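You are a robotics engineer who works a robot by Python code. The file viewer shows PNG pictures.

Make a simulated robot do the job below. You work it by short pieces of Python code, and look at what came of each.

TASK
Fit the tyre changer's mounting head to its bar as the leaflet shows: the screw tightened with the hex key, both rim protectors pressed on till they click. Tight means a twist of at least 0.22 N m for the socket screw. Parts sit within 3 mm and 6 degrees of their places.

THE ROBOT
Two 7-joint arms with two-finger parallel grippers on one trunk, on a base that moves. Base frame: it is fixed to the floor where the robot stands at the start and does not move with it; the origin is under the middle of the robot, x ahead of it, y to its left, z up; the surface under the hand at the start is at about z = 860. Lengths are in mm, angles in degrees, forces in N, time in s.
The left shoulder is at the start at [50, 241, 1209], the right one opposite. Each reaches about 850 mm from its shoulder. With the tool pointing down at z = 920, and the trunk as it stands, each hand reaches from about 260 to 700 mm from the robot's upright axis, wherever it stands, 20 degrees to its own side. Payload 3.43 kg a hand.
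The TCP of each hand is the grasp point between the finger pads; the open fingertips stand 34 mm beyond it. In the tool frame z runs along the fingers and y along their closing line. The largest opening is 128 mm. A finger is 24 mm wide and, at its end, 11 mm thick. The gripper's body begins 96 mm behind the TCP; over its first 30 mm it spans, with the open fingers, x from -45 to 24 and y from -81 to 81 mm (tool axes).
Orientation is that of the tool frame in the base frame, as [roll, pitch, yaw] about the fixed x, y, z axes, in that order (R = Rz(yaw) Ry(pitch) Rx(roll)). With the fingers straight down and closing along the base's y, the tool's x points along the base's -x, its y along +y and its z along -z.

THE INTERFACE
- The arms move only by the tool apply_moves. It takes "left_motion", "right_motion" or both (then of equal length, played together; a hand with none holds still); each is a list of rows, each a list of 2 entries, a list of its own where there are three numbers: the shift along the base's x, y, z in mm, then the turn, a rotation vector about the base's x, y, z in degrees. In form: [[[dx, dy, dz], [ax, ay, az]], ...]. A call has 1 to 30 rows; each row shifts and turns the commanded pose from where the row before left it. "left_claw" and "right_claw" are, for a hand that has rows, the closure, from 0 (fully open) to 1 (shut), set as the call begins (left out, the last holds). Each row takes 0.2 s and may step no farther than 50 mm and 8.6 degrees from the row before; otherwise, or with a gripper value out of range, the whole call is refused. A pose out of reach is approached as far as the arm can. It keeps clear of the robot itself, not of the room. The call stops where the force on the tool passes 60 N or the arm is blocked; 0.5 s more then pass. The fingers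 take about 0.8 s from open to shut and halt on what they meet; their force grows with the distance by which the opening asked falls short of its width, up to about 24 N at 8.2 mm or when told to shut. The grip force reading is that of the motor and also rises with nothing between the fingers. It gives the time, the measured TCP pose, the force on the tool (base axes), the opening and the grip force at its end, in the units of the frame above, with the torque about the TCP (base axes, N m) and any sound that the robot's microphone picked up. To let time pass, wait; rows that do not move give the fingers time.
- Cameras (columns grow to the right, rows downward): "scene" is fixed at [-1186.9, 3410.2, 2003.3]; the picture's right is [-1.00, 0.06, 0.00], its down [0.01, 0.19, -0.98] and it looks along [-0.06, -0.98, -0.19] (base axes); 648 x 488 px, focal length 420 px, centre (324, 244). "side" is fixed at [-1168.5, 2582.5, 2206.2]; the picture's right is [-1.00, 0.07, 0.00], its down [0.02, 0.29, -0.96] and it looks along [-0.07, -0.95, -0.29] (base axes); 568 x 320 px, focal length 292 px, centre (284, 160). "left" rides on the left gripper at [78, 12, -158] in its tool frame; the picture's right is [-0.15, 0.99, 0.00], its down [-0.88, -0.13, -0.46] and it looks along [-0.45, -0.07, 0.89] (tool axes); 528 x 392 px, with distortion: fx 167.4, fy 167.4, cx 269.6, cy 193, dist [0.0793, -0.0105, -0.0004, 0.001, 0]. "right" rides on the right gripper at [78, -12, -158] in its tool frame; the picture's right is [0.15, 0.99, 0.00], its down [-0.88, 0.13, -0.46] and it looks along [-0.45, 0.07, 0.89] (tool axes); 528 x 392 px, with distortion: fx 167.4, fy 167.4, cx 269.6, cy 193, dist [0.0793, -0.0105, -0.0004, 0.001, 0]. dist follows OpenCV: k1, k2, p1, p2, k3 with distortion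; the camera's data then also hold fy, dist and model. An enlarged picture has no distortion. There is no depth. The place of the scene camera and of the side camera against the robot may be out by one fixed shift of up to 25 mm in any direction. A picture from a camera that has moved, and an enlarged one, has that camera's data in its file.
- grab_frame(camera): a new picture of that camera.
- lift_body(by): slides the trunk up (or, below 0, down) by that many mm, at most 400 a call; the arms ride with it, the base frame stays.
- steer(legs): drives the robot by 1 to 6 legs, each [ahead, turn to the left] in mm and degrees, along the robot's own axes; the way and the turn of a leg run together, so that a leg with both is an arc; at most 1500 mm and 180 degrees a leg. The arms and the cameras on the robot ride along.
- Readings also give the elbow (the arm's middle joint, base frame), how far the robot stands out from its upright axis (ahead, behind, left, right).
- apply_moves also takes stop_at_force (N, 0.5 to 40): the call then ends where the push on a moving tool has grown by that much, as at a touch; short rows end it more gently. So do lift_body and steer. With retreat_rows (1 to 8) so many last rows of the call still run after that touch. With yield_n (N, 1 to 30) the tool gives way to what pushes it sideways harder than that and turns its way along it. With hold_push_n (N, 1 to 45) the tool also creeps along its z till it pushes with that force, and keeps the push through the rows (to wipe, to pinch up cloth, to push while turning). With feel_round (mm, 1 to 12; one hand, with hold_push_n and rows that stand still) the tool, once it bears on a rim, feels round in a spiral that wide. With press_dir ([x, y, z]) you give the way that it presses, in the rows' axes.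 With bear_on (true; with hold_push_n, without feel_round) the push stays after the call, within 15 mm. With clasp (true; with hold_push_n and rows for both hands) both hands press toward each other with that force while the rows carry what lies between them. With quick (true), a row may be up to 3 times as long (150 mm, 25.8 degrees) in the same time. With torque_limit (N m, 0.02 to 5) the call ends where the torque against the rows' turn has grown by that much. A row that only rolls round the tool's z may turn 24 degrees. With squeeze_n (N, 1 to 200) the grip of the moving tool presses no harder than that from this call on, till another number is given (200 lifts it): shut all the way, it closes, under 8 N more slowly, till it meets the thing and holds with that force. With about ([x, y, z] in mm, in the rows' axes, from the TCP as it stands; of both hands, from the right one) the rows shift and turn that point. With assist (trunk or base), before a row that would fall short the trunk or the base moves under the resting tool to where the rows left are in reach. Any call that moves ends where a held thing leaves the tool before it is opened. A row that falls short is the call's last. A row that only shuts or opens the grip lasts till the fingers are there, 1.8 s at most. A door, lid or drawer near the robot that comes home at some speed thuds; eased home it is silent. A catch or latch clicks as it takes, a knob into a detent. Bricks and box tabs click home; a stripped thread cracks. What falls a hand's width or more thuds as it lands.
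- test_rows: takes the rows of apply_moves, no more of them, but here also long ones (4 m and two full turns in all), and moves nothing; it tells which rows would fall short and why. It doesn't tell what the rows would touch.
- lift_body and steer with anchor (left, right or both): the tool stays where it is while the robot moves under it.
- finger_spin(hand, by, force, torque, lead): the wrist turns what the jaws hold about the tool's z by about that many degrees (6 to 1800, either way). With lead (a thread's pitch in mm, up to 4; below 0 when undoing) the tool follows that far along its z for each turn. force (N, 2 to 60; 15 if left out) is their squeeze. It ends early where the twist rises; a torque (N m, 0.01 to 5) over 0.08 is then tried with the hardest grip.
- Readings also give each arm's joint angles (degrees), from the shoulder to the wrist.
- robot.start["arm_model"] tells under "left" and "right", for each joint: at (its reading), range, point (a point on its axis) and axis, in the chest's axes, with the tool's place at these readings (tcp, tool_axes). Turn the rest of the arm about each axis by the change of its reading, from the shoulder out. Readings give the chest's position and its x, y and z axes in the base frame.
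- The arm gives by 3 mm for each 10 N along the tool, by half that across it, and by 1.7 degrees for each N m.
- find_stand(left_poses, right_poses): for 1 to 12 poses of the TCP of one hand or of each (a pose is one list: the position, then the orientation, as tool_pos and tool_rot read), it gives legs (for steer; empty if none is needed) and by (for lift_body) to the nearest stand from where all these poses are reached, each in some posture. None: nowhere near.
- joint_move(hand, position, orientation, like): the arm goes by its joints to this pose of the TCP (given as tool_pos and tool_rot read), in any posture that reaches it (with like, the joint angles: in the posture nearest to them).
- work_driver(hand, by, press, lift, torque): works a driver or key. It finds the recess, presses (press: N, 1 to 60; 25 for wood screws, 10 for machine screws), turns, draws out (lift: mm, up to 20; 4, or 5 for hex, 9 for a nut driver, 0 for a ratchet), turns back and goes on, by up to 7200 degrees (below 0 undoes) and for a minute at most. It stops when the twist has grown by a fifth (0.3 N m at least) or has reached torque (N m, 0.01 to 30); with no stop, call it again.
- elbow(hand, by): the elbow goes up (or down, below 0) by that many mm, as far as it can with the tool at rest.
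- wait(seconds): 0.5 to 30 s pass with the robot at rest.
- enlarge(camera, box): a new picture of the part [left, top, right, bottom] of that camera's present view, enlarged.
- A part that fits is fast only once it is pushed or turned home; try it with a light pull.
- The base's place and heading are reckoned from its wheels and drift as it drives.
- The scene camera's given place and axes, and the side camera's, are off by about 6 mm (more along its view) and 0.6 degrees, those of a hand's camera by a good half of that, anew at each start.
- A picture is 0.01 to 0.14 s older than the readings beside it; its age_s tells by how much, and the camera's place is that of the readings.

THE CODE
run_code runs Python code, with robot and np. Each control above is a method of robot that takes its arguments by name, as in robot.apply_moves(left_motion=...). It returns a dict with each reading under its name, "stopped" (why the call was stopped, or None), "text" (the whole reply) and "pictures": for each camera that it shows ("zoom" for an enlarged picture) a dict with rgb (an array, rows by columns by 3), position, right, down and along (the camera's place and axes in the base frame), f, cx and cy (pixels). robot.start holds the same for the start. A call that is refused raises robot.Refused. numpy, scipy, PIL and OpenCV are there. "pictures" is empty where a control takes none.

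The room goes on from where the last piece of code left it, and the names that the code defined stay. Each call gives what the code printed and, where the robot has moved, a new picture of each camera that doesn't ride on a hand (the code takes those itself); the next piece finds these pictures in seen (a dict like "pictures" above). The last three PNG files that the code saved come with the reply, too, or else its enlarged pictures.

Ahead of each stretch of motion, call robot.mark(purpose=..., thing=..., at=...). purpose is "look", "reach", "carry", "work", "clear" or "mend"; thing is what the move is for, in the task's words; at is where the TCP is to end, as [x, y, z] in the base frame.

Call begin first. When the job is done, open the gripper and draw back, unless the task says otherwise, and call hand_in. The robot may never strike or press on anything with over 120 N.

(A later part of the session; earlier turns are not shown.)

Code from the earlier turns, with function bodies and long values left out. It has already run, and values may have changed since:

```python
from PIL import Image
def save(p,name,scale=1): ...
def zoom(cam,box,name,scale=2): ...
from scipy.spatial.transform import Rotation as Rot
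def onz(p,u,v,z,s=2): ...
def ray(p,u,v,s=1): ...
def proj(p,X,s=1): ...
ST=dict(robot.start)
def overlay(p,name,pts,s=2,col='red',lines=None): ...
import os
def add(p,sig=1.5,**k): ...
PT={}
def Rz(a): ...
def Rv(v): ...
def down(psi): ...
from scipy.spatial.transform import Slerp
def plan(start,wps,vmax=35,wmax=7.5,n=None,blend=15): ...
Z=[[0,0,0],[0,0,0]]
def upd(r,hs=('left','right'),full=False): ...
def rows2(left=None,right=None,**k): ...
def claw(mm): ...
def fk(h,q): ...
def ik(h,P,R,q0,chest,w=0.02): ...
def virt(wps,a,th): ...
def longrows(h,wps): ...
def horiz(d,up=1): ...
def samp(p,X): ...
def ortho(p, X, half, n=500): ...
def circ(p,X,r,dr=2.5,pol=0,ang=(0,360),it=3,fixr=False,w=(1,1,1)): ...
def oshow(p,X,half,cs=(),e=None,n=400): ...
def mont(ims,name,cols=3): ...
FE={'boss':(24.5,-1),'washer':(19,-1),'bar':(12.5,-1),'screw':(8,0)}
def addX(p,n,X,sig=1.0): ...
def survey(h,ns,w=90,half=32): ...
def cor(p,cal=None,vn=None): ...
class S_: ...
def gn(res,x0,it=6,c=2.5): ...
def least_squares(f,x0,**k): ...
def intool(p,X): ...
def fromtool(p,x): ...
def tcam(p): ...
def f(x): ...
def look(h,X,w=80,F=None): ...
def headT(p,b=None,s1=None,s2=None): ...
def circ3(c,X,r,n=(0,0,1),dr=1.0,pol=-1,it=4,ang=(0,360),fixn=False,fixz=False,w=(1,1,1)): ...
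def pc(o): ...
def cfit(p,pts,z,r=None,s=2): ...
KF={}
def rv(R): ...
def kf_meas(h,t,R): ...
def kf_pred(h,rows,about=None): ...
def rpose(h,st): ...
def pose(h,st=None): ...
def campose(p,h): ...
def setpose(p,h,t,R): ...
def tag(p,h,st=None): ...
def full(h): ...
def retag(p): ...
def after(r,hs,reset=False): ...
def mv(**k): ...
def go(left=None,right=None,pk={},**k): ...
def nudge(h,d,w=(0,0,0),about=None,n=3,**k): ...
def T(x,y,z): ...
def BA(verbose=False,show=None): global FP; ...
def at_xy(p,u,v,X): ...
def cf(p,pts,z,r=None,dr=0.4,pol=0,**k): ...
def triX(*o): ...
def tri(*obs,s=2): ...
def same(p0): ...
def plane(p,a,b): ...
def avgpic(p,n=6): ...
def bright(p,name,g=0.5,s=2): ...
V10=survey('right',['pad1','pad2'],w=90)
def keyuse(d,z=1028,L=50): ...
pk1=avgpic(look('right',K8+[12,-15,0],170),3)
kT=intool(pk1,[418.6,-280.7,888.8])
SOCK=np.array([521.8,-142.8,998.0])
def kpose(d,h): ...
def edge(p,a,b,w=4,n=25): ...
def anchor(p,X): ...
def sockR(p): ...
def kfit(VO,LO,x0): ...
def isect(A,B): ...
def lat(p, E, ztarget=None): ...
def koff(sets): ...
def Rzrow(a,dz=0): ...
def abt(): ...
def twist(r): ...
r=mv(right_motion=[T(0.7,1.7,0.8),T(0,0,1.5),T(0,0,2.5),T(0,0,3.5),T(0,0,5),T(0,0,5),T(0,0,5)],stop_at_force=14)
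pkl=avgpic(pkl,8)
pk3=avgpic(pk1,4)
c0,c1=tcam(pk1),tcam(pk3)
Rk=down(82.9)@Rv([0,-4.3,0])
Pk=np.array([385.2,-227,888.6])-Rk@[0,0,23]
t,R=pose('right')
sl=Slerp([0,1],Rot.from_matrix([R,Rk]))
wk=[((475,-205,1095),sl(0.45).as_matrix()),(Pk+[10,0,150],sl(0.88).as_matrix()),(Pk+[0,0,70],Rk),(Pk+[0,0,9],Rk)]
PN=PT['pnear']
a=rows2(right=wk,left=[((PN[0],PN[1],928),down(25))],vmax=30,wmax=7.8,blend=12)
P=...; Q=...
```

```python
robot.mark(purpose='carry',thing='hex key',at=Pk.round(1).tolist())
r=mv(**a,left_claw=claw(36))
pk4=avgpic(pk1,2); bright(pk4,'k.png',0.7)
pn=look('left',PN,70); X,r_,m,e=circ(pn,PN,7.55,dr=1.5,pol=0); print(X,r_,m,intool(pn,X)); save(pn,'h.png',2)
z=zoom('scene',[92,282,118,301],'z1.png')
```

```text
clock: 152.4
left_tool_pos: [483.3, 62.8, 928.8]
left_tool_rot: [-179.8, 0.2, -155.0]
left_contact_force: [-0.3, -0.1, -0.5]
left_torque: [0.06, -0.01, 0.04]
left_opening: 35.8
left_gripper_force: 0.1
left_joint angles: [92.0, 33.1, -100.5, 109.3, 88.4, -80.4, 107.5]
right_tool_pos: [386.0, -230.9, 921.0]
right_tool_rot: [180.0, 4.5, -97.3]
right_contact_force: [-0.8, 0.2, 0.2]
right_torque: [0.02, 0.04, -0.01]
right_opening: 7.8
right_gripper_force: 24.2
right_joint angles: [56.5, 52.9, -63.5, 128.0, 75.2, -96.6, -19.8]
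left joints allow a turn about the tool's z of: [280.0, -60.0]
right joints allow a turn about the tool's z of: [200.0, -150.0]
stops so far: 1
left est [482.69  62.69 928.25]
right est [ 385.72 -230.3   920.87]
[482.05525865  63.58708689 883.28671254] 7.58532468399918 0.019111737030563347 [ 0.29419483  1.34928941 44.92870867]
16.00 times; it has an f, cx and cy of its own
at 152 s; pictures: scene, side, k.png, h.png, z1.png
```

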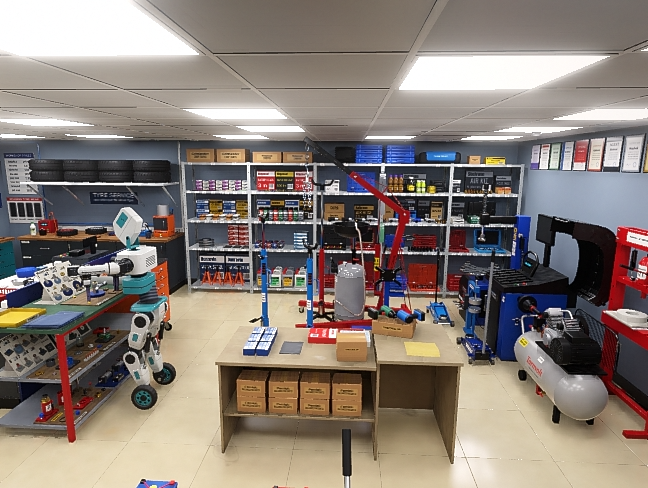

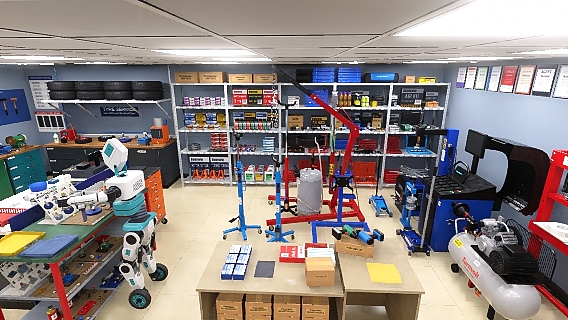

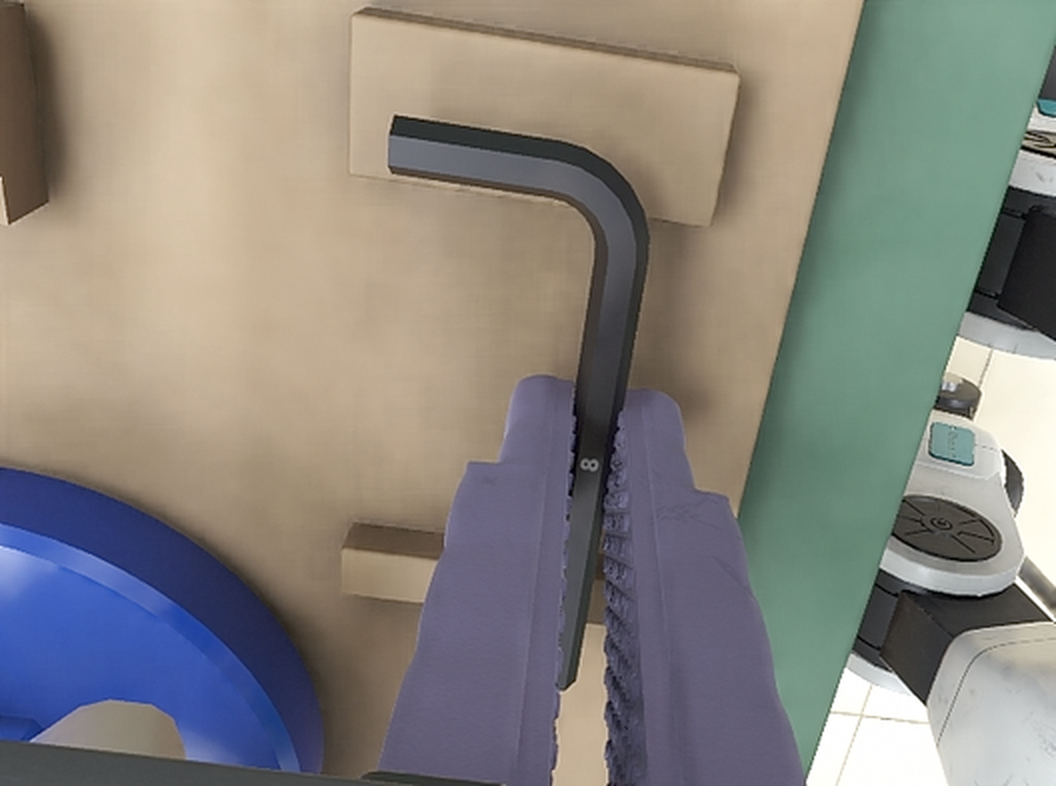

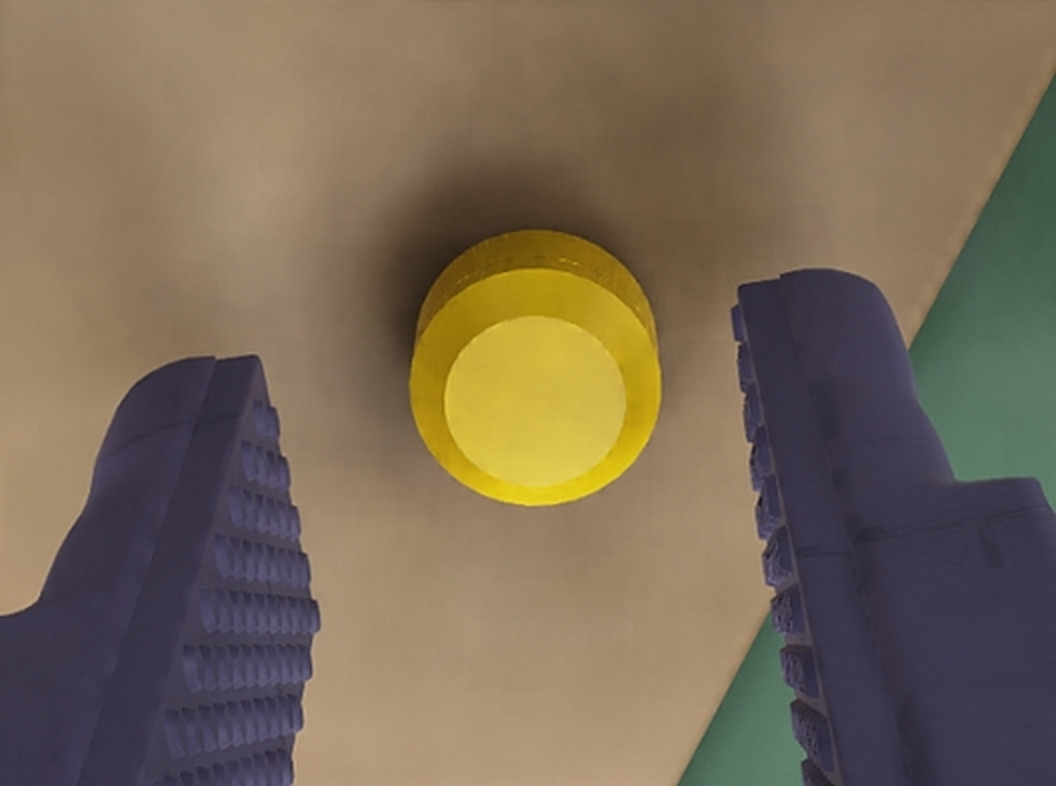

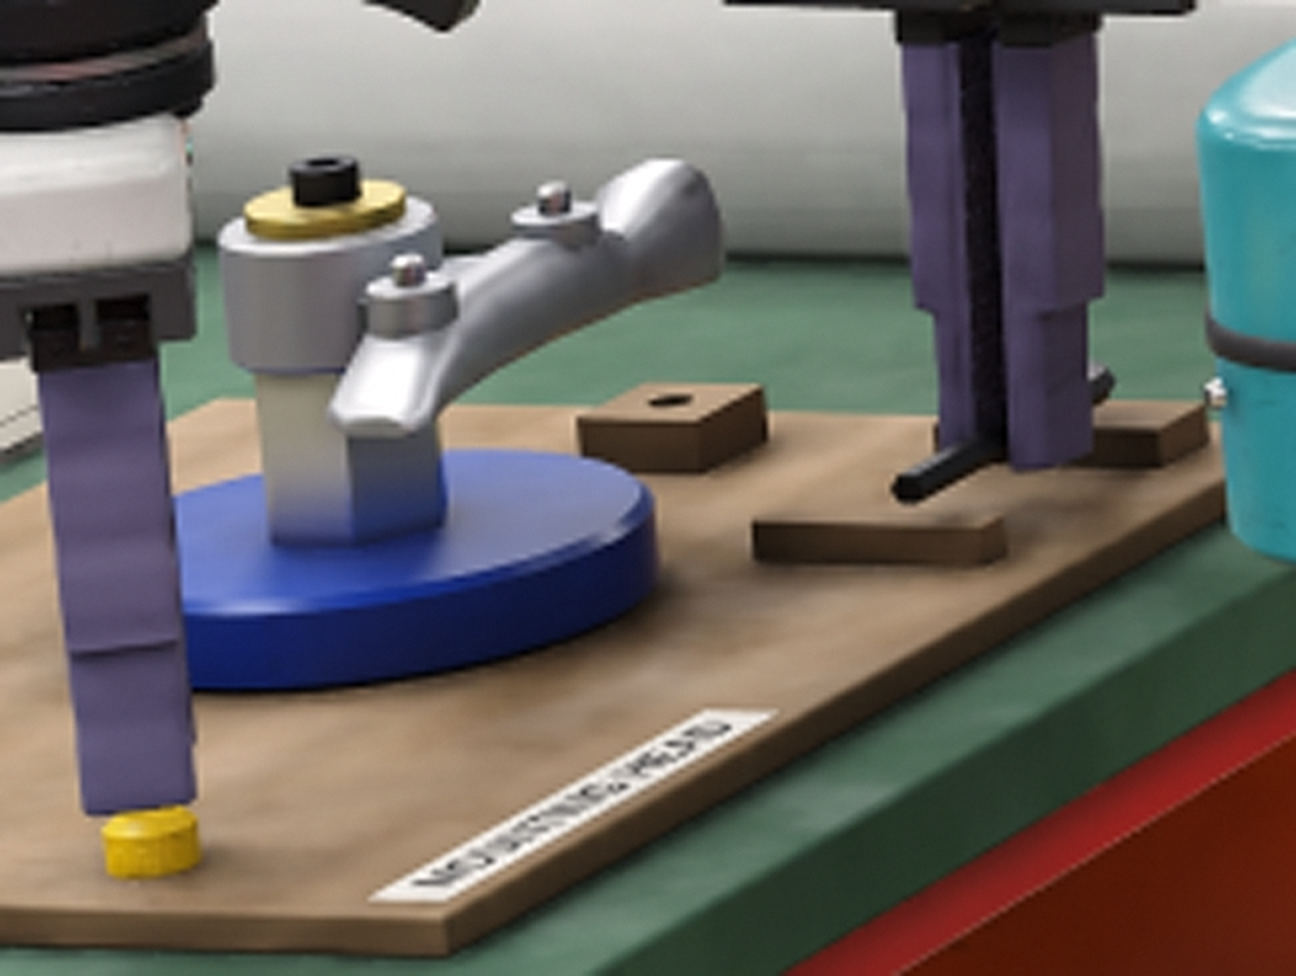

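```python
for H in (11,12,13,14):
    print(H,onz(cor(pn),*proj(cor(pn),X,2)[0],872.6+H).round(2))
b=cf(pn,[(430,290),(470,247),(540,229),(600,248),(642,295)],872.6,r=10.5)
r=mv(right_motion=[T(0,0.5,-3),T(0,0.5,-3),T(0,0,-1.5)]+[T(0,0,-1)]*4,stop_at_force=2)
z=zoom('scene',[92,282,118,301],'z1.png')
```

```text
11 [481.94  63.55 883.6 ]
12 [481.57  63.45 884.6 ]
13 [481.2   63.35 885.6 ]
14 [480.83  63.25 886.6 ]
   [481.02  63.31 872.6 ] 10.5 0.012
clock: 153.8
right_tool_pos: [385.7, -228.6, 912.3]
right_tool_rot: [180.0, 4.5, -97.3]
right_contact_force: [-0.2, 0.3, 1.2]
right_torque: [-0.01, 0.01, 0.01]
right_opening: 7.8
right_gripper_force: 23.5
right_joint angles: [55.8, 52.5, -64.1, 127.5, 74.1, -96.0, -20.0]
right joints allow a turn about the tool's z of: [200.0, -150.0]
stops so far: 1
stopped in row 5 (right hand): the force on the tool changed by as much as was asked; the commanded pose now lies on the row's line, as far along as the tool got
right est [ 385.7 -228.6  912.3]
16.00 times; it has an f, cx and cy of its own
at 154 s; pictures: scene, side, z1.png
```

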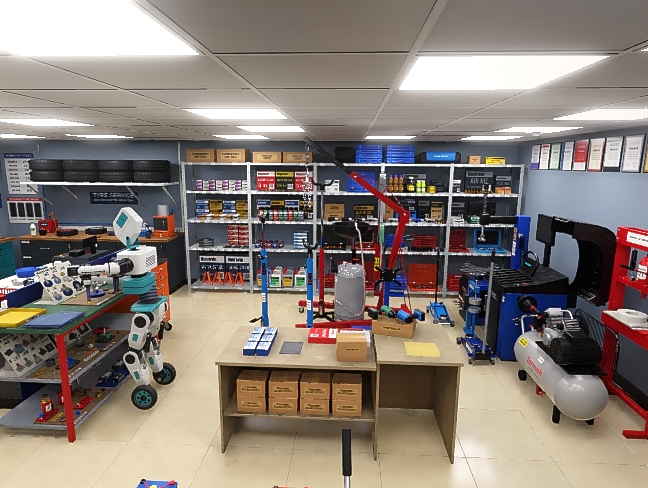

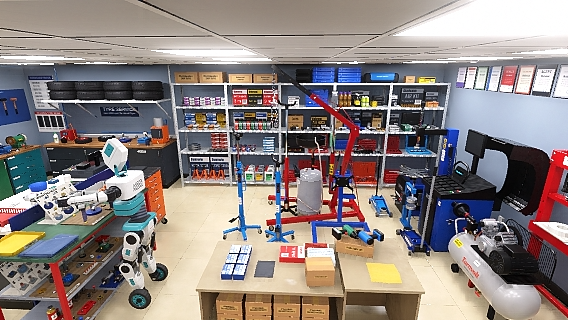

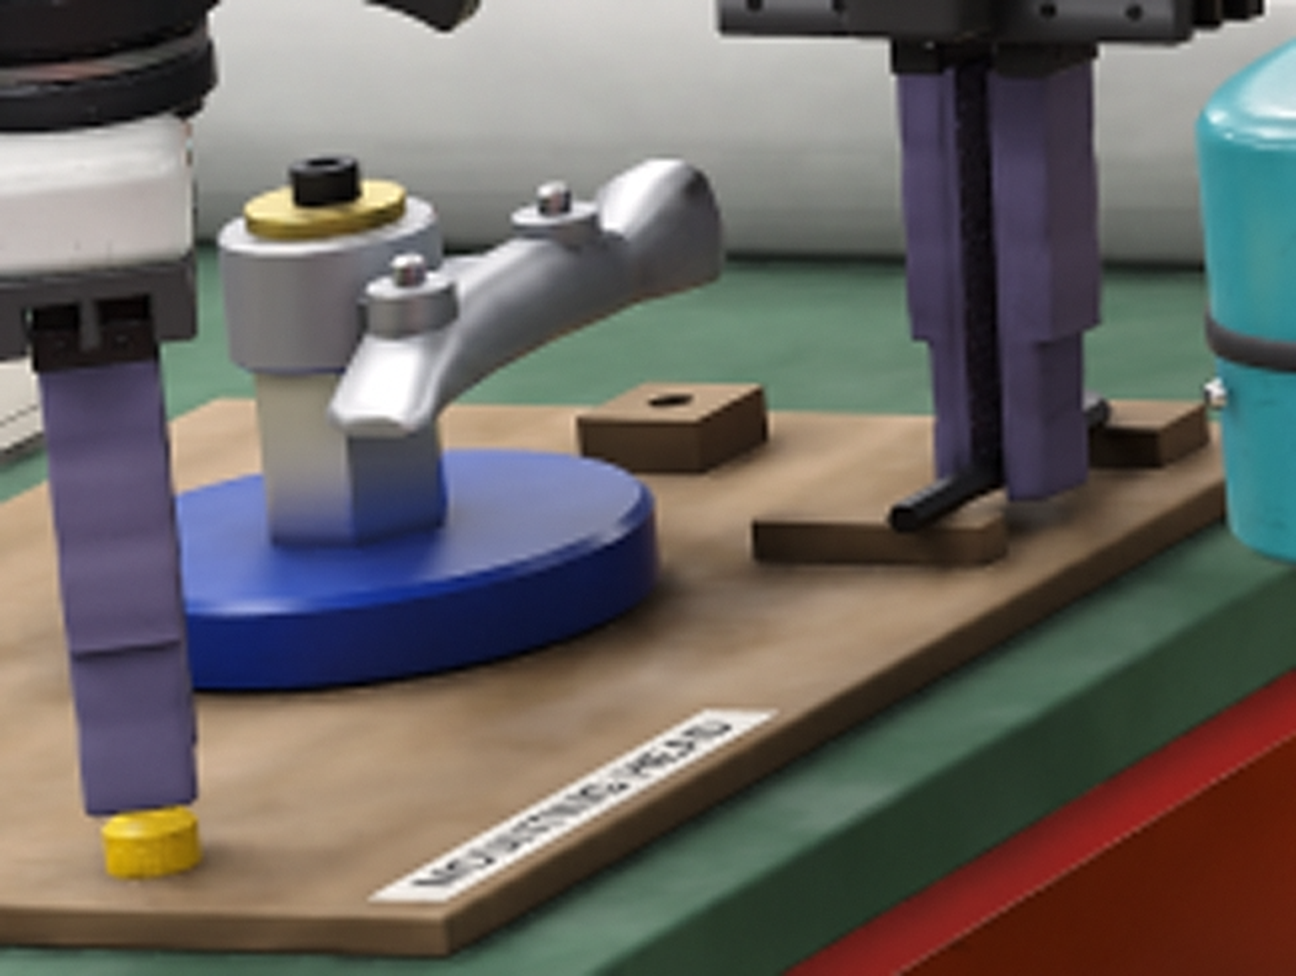

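```python
robot.mark(purpose='clear',thing='hex key',at=[410,-290,1040])
r=mv(right_motion=[Z],right_claw=claw(36))
PN=np.array([481.0,63.3,886.1]); t,R=pose('right')
r=go(right=[(t+[0,0,45],R),((395,-265,1020),down(50)),((410,-290,1040),down(15))],left=[((PN[0],PN[1],908),down(25))],pk=dict(vmax=30,blend=10))
pn=look('left',PN,70); X,r_,m,e=circ(pn,PN,7.5,dr=1.5,pol=0); print(X,r_,m,intool(pn,X)); save(pn,'h.png',2)
PT['pad1']=np.array([474.8,-166.8,975.6]); PT['pad2']=np.array([482.4,-99.5,975.6]); PT['sock']=SOCK.copy(); FE['sock']=(4.72,1,dict(dr=1.5))
V11=survey('right',['pad1','pad2','sock','pfar'],w=70)
```

```text
clock: 154.8
right_tool_pos: [385.2, -227.4, 913.6]
right_tool_rot: [-179.5, 4.6, -97.4]
right_contact_force: [0.8, -0.3, 0.0]
right_mean force: [-0.22, 0.14, 0.41]
right_torque: [-0.01, -0.02, 0.01]
right_opening: 35.9
right_gripper_force: 0.0
right_joint angles: [55.6, 52.8, -64.2, 128.2, 73.6, -95.7, -19.6]
right joints allow a turn about the tool's z of: [200.0, -150.0]
stops so far: 1
right est [ 385.7 -228.6  912.3]
clock: 157.9
left_tool_pos: [480.1, 63.2, 907.5]
left_tool_rot: [-179.8, 0.1, -155.0]
left_contact_force: [0.4, -0.6, -0.3]
left_torque: [-0.01, 0.01, 0.0]
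left_opening: 35.8
left_gripper_force: 0.1
left_joint angles: [89.5, 33.0, -102.2, 109.1, 85.4, -78.3, 107.9]
right_tool_pos: [408.1, -290.6, 1040.5]
right_tool_rot: [-179.8, 0.1, -164.7]
right_contact_force: [0.3, -0.7, -0.1]
right_torque: [0.04, 0.01, -0.01]
right_opening: 35.9
right_gripper_force: 0.0
right_joint angles: [83.2, 58.6, -68.8, 121.5, 94.9, -104.9, 41.3]
left joints allow a turn about the tool's z of: [280.0, -60.0]
right joints allow a turn about the tool's z of: [130.0, -210.0]
stops so far: 1
left est [480.82  63.28 907.9 ]
right est [ 408.81 -290.38 1040.31]
[482.15398174  63.09627221 886.1       ] 7.47672830519567 0.01837548489015539 [-0.98268968 -0.74897565 21.66814644]
right pad1 [ 475.6  -166.73  975.6 ] 9.96 0.21
right pad2 [ 482.81 -100.27  975.6 ] 9.99 0.16
right sock [ 521.04 -142.38  998.  ] 4.07 0.26
right pfar [672.13 -85.25 886.02] 7.21 0.35
at 158 s; pictures: scene, side, h.png, m.png, f.png
```

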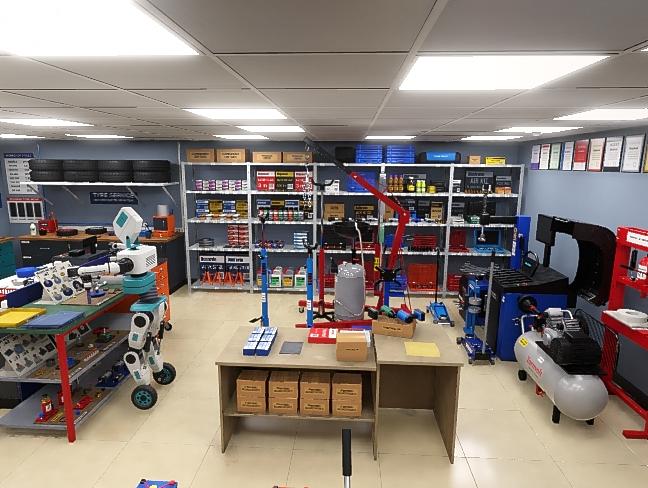

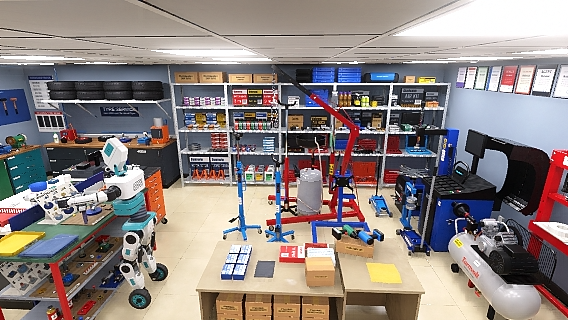

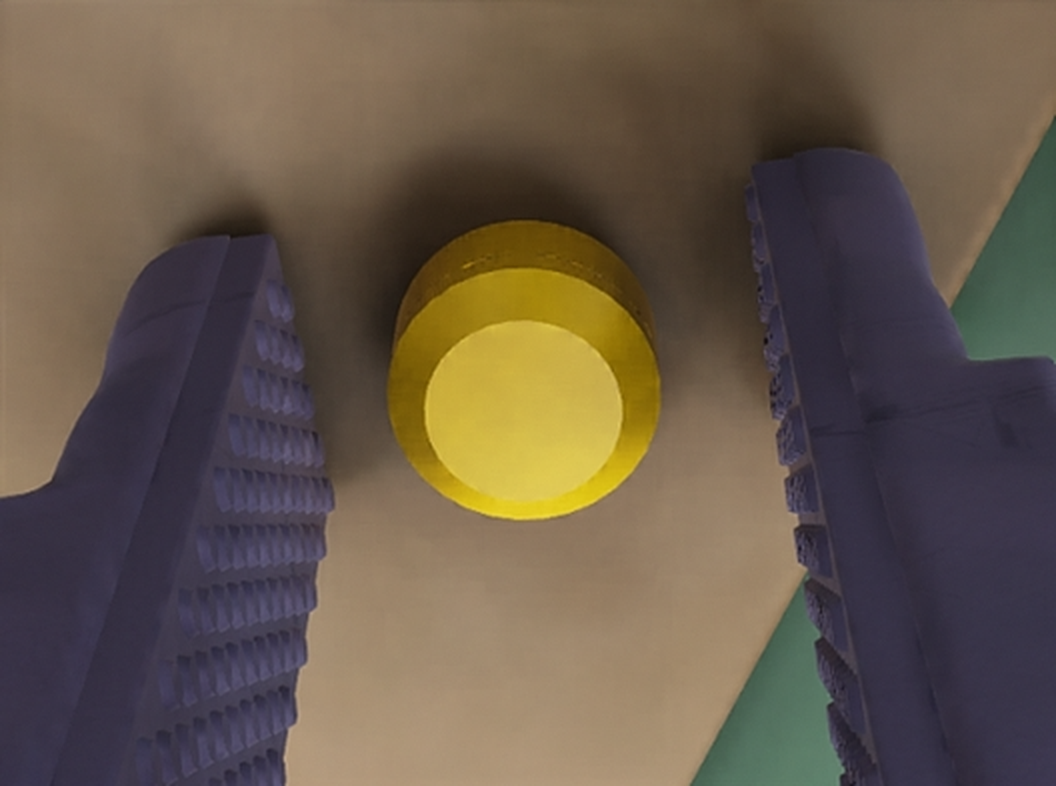

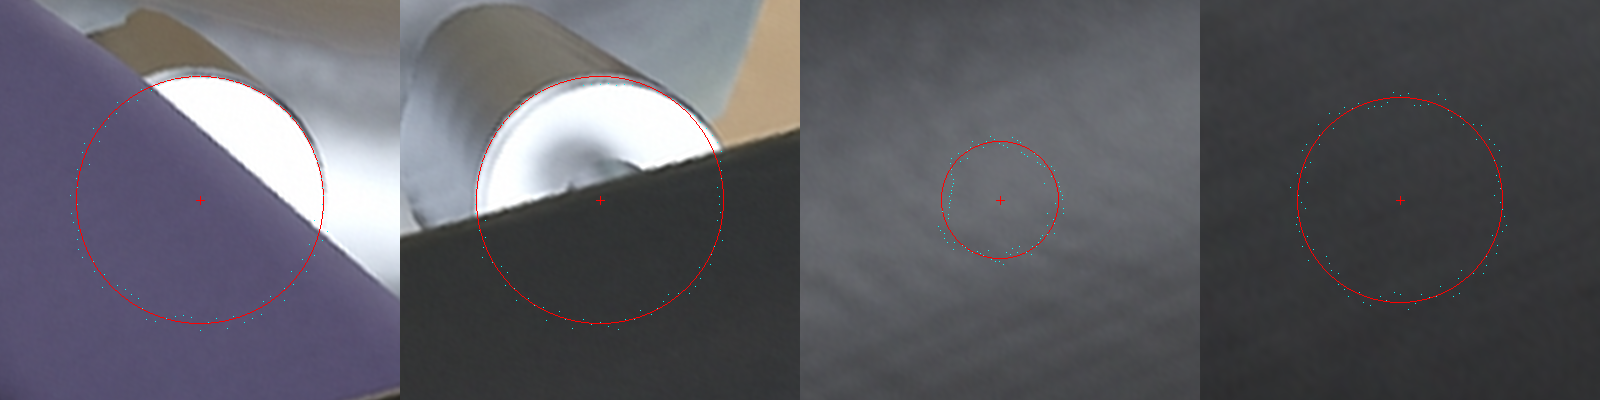

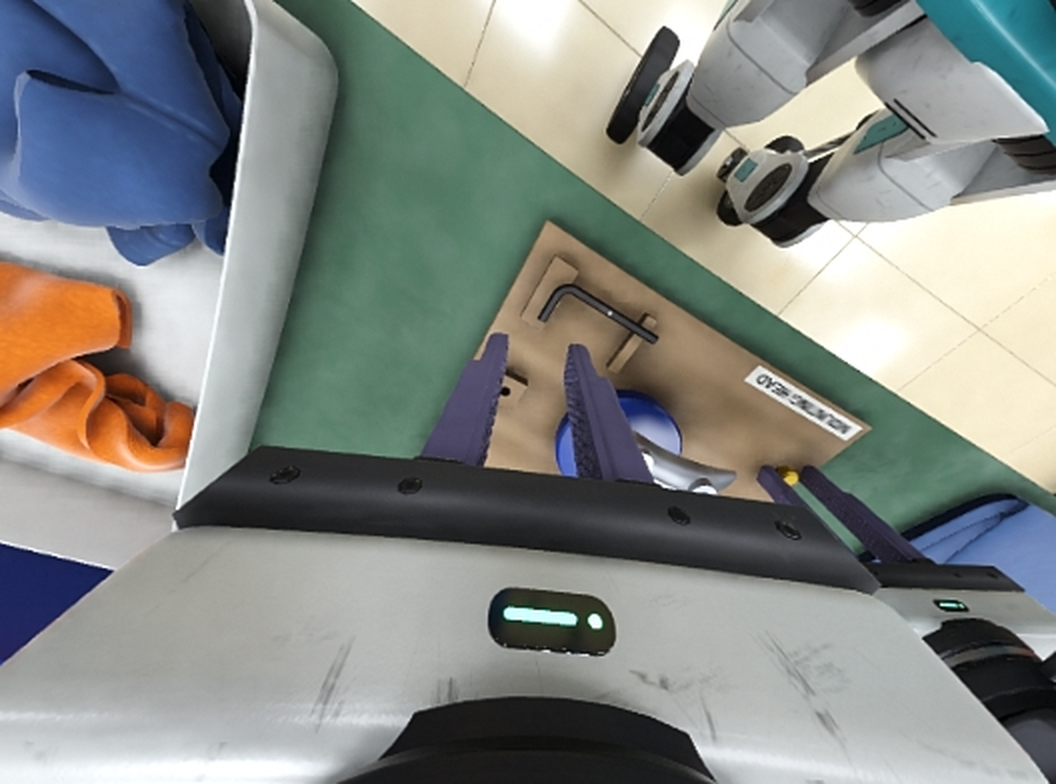

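```python
robot.mark(purpose='reach',thing='rim protector',at=[482,63,908])
r=mv(left_motion=[T(1.1,-0.3,0),Z,Z,Z],left_claw=1.0)
pn1=same(pn); o=circ3(pn1,X,7.48,dr=1.2,pol=-1,w=(0,0,1),fixz=True); pc(o); pT=intool(pn1,o[0]); print(pT)
if 17<ST['left_opening']<23:
    robot.mark(purpose='carry',thing='rim protector',at=[482.3,-99.8,1011])
    t,R=pose('left'); Pt=np.array([482.3,-99.8,1025])
    r=go(left=[(t+[0,0,50],R),(t+[0,-35,118],R),(Pt+[0,30,12],R),(Pt,down(25))],pk=dict(vmax=30,blend=10))
    pn2=avgpic(look('left',[482.3,-99.8,990],70),3); save(pn2,'h.png',2)
    o=circ3(pn2,fromtool(pn2,pT),7.48,dr=0.8,pol=-1,w=(0,0,1),fixz=True); pc(o); print(intool(pn2,o[0]))
    V12=survey('left',['pad1','sock'],w=70); os.remove('f.png')
    z=zoom('scene',[90,274,116,293],'z1.png')
```

```text
clock: 158.8
left_tool_pos: [480.9, 63.4, 908.6]
left_tool_rot: [-179.8, 0.1, -155.0]
left_contact_force: [-0.1, -0.4, -0.8]
left_mean force: [0.09, -0.01, 0.05]
left_torque: [0.0, 0.0, 0.0]
left_opening: 20.1
left_gripper_force: 23.9
left_joint angles: [89.6, 33.0, -102.0, 108.7, 85.6, -78.4, 107.6]
left joints allow a turn about the tool's z of: [280.0, -60.0]
stops so far: 1
left est [481.85  63.12 907.9 ]
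[481.85  63.16 886.1 ] tilt [-0.86 -0.36] r 7.45 m 0.013
[ 0.28670042  0.08315334 21.71767839]
clock: 161.4
left_tool_pos: [481.6, -98.2, 1025.7]
left_tool_rot: [-179.9, 0.1, -155.0]
left_contact_force: [0.5, 0.1, 0.5]
left_torque: [-0.02, 0.02, 0.01]
left_opening: 20.1
left_gripper_force: 23.8
left_joint angles: [100.1, 3.9, -92.5, 83.8, 100.1, -89.2, 111.0]
left joints allow a turn about the tool's z of: [280.0, -60.0]
stops so far: 1
left est [ 482.06  -99.25 1025.24]
[ 482.19  -99.14 1003.21] tilt [-0.4 -0. ] r 7.47 m 0.025
[ 0.27248346  0.14499534 21.71767692]
left pad1 [ 474.19 -166.9   975.6 ] 10.03 0.02
left sock [ 520.83 -142.77  998.  ] 4.72 0.02
16.00 times; it has an f, cx and cy of its own
at 161 s; pictures: scene, side, h.png, m.png, z1.png
```

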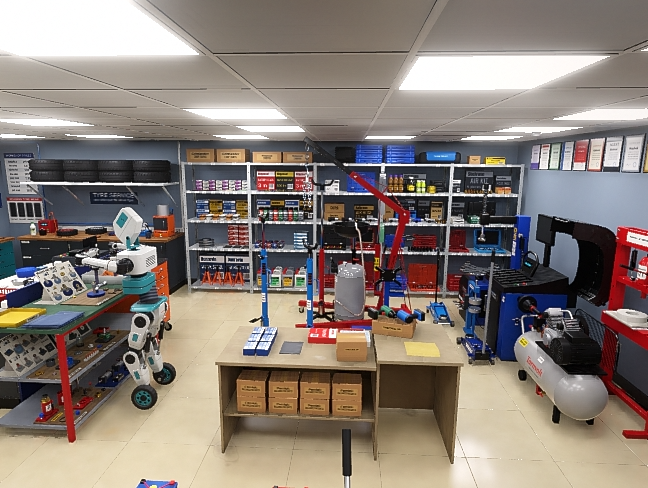

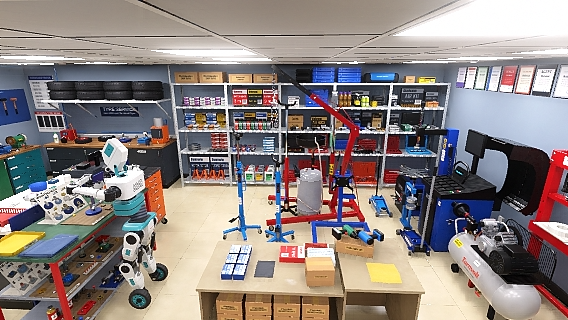

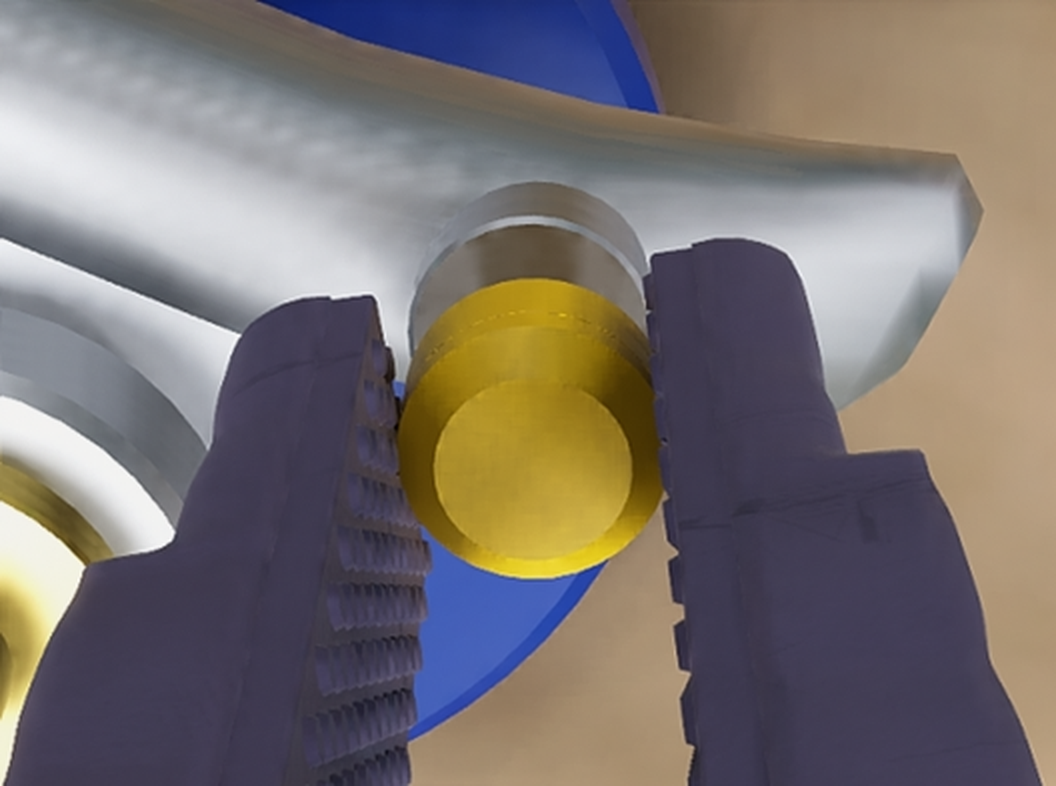

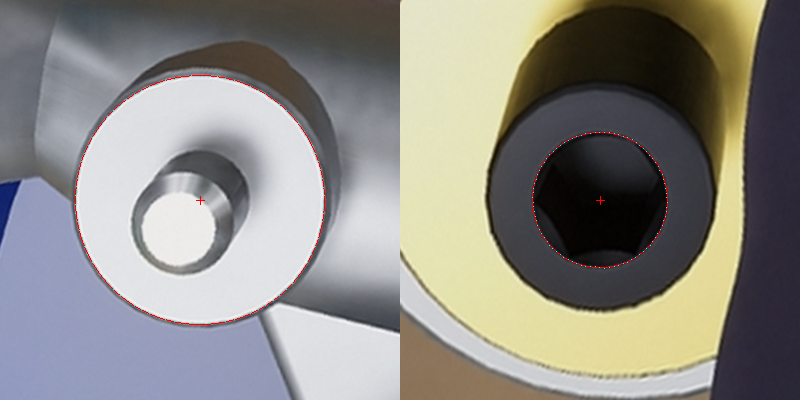

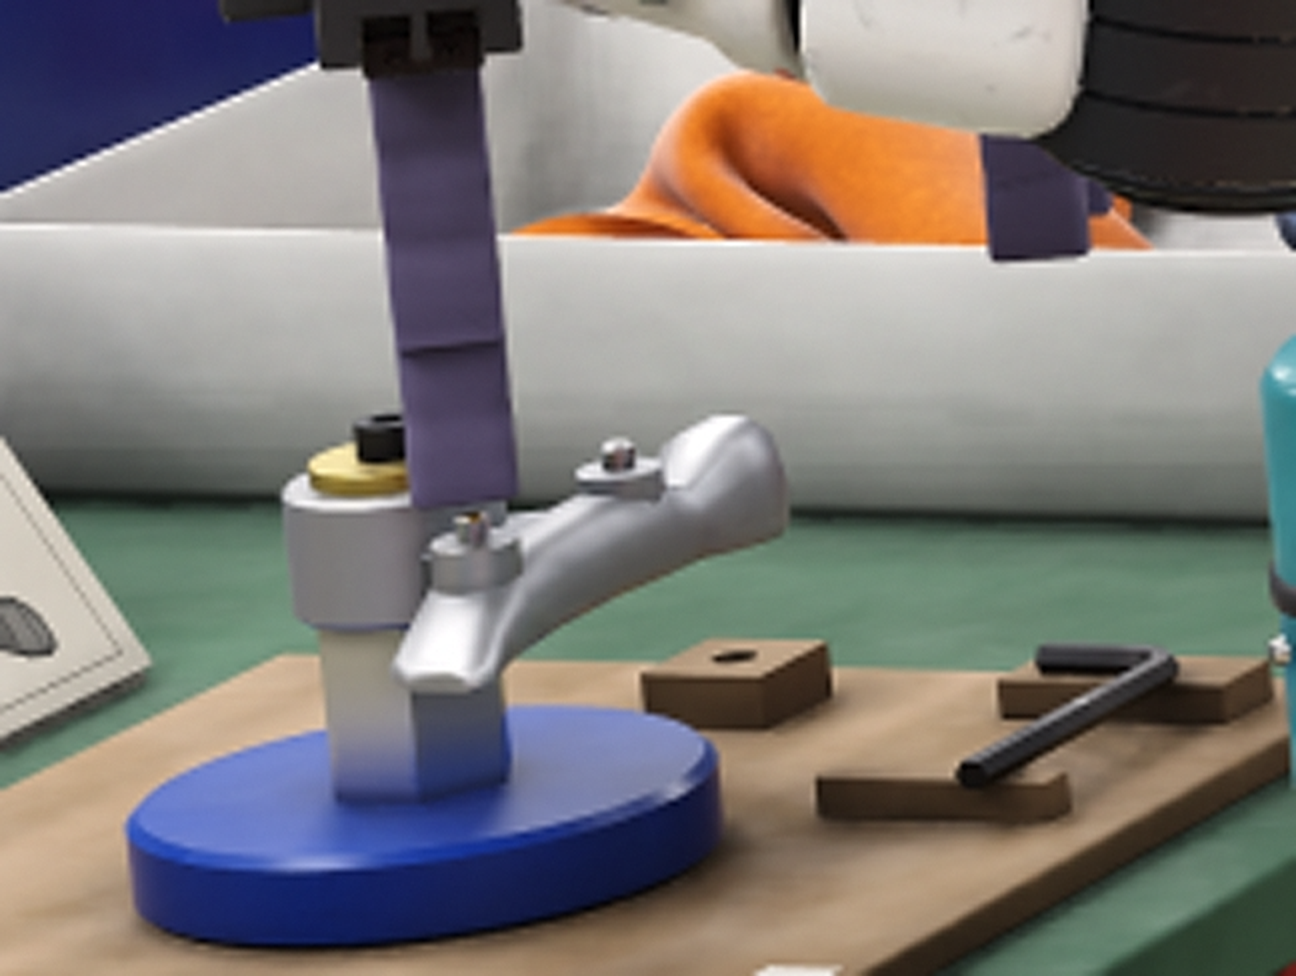

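```python
a_=cf(pn2,[(425,290),(470,241),(535,224),(595,242),(635,288)],975.6,r=10.03,pol=1)
b_=cf(pn2,[(430,340),(475,295),(535,278),(595,295),(635,330)],o[0][2]-13.5,r=10.5,pol=1,w=(-1,-1,2))
print(a_-b_,a_-o[0], V12['pad1'][1]+V10['pad2'][1]-V10['pad1'][1])
```

```text
[482.04 -99.6  975.6 ] 10.03 0.026
   [482.24 -99.12 989.71] 10.5 0.017
[ -0.19870851  -0.48277092 -14.11115208] [ -0.15302011  -0.46240473 -27.61115208] [481.83657346 -99.53179693 975.6       ]
at 161 s; pictures: none, as the robot has not moved
```

```python
robot.mark(purpose='work',thing='rim protector',at=[481.8,-99.7,1011])
r=mv(left_motion=[T(-0.25,-0.45,-2.5),T(0,0,-3),T(0,0,-2.5)]+[T(0,0,-1.5)]*8+[Z,Z],stop_at_force=20)
pn3=avgpic(pn2,3); save(pn3,'h.png',2)
o=circ3(pn3,fromtool(pn3,pT),7.48,dr=0.8,pol=-1,w=(0,0,1),fixz=True); pc(o); print(intool(pn3,o[0]))
z=zoom('scene',[90,274,116,293],'z1.png')
```

```text
clock: 164.2
left_tool_pos: [482.1, -99.9, 1012.4]
left_tool_rot: [-179.7, 0.2, -155.0]
left_contact_force: [0.2, 1.7, 14.5]
left_mean force: [0.21, 2.26, 14.48]
left_torque: [0.09, 0.02, -0.01]
left_opening: 20.1
left_gripper_force: 23.9
left_joint angles: [98.6, 4.0, -93.2, 84.4, 98.6, -88.0, 111.5]
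left joints allow a turn about the tool's z of: [280.0, -60.0]
heard: snap
stops so far: 1
!! off the commanded pose [-0.1 -0.3  7.5]
left est [ 482.1  -99.9 1012.4]
[ 482.51 -100.68  989.54] tilt [-0.5  -0.37] r 7.51 m 0.024
[-0.34040708  0.04191248 21.72006182]
16.00 times; it has an f, cx and cy of its own
at 164 s; pictures: scene, side, h.png, z1.png
```

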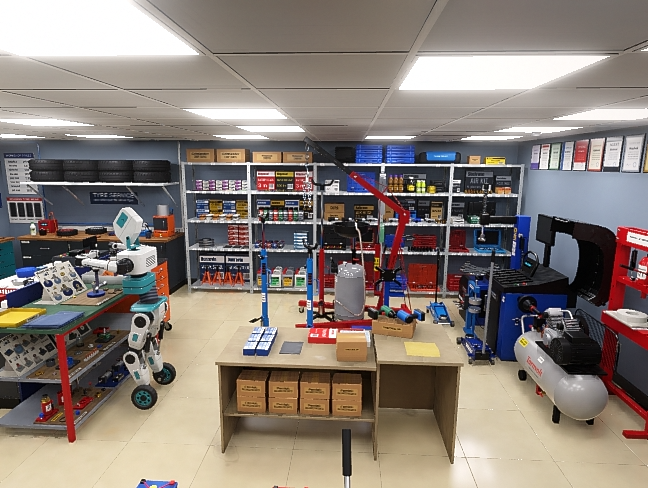

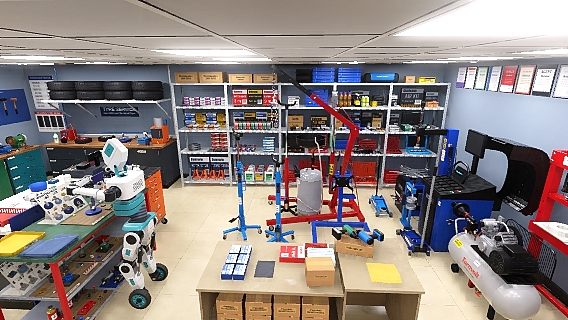

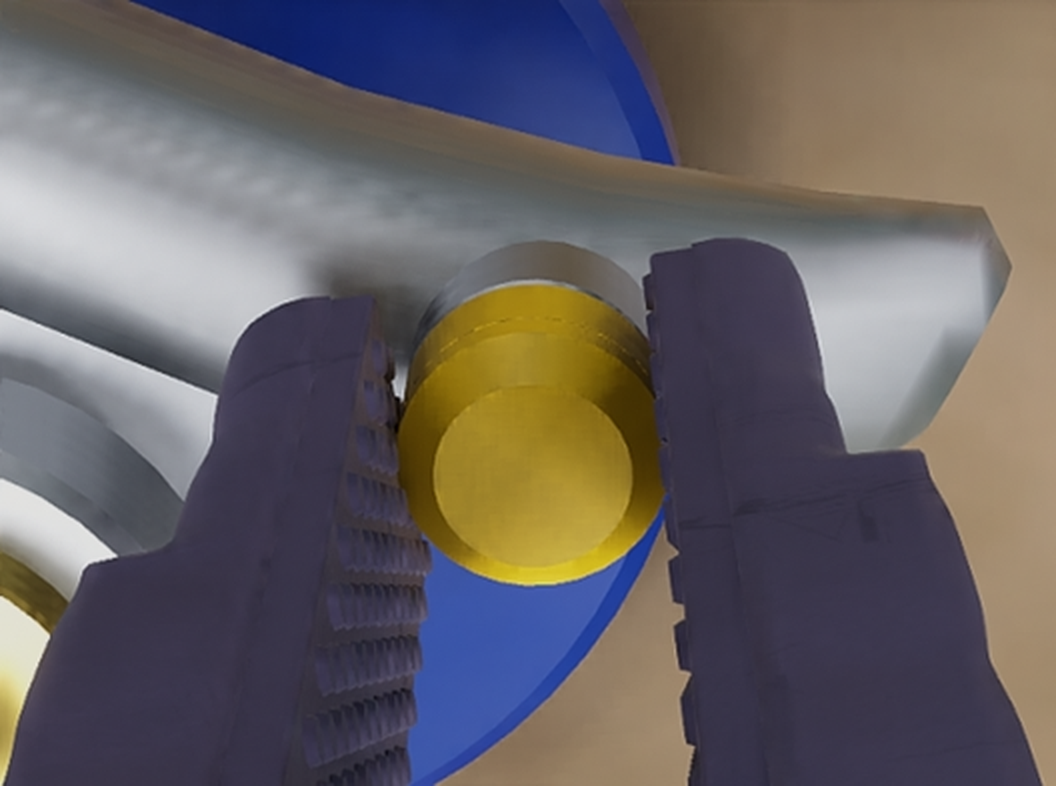

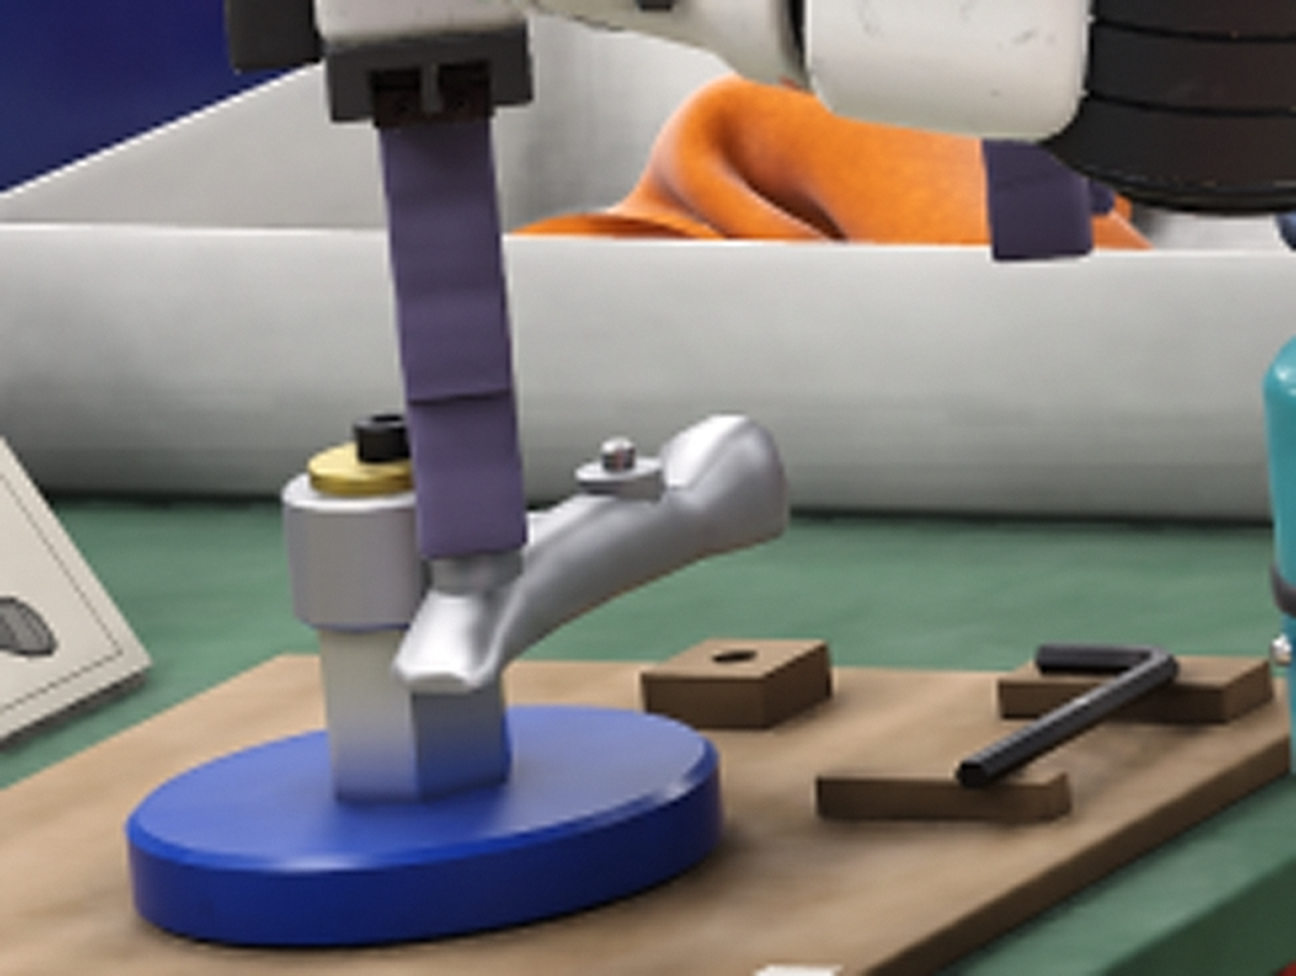

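```python
KF['left']['t'][2]-=6
r=mv(left_motion=[T(0,0,2.5),T(0,0,2.5),T(0,0,1.4),T(0,0,1),Z,Z,Z])
pn4=avgpic(pn2,3); save(pn4,'h.png',2)
```

```text
clock: 165.7
left_tool_pos: [482.1, -100.0, 1012.5]
left_tool_rot: [-179.8, 0.2, -155.1]
left_contact_force: [2.7, 2.3, -3.4]
left_mean force: [2.34, 1.04, -3.88]
left_torque: [0.0, -0.13, -0.03]
left_opening: 20.1
left_gripper_force: 24.2
left_joint angles: [98.7, 3.9, -93.2, 84.6, 98.6, -88.2, 111.7]
left joints allow a turn about the tool's z of: [280.0, -60.0]
stops so far: 1
left est [ 482.1  -100.53 1012.61]
at 166 s; pictures: scene, side, h.png
```

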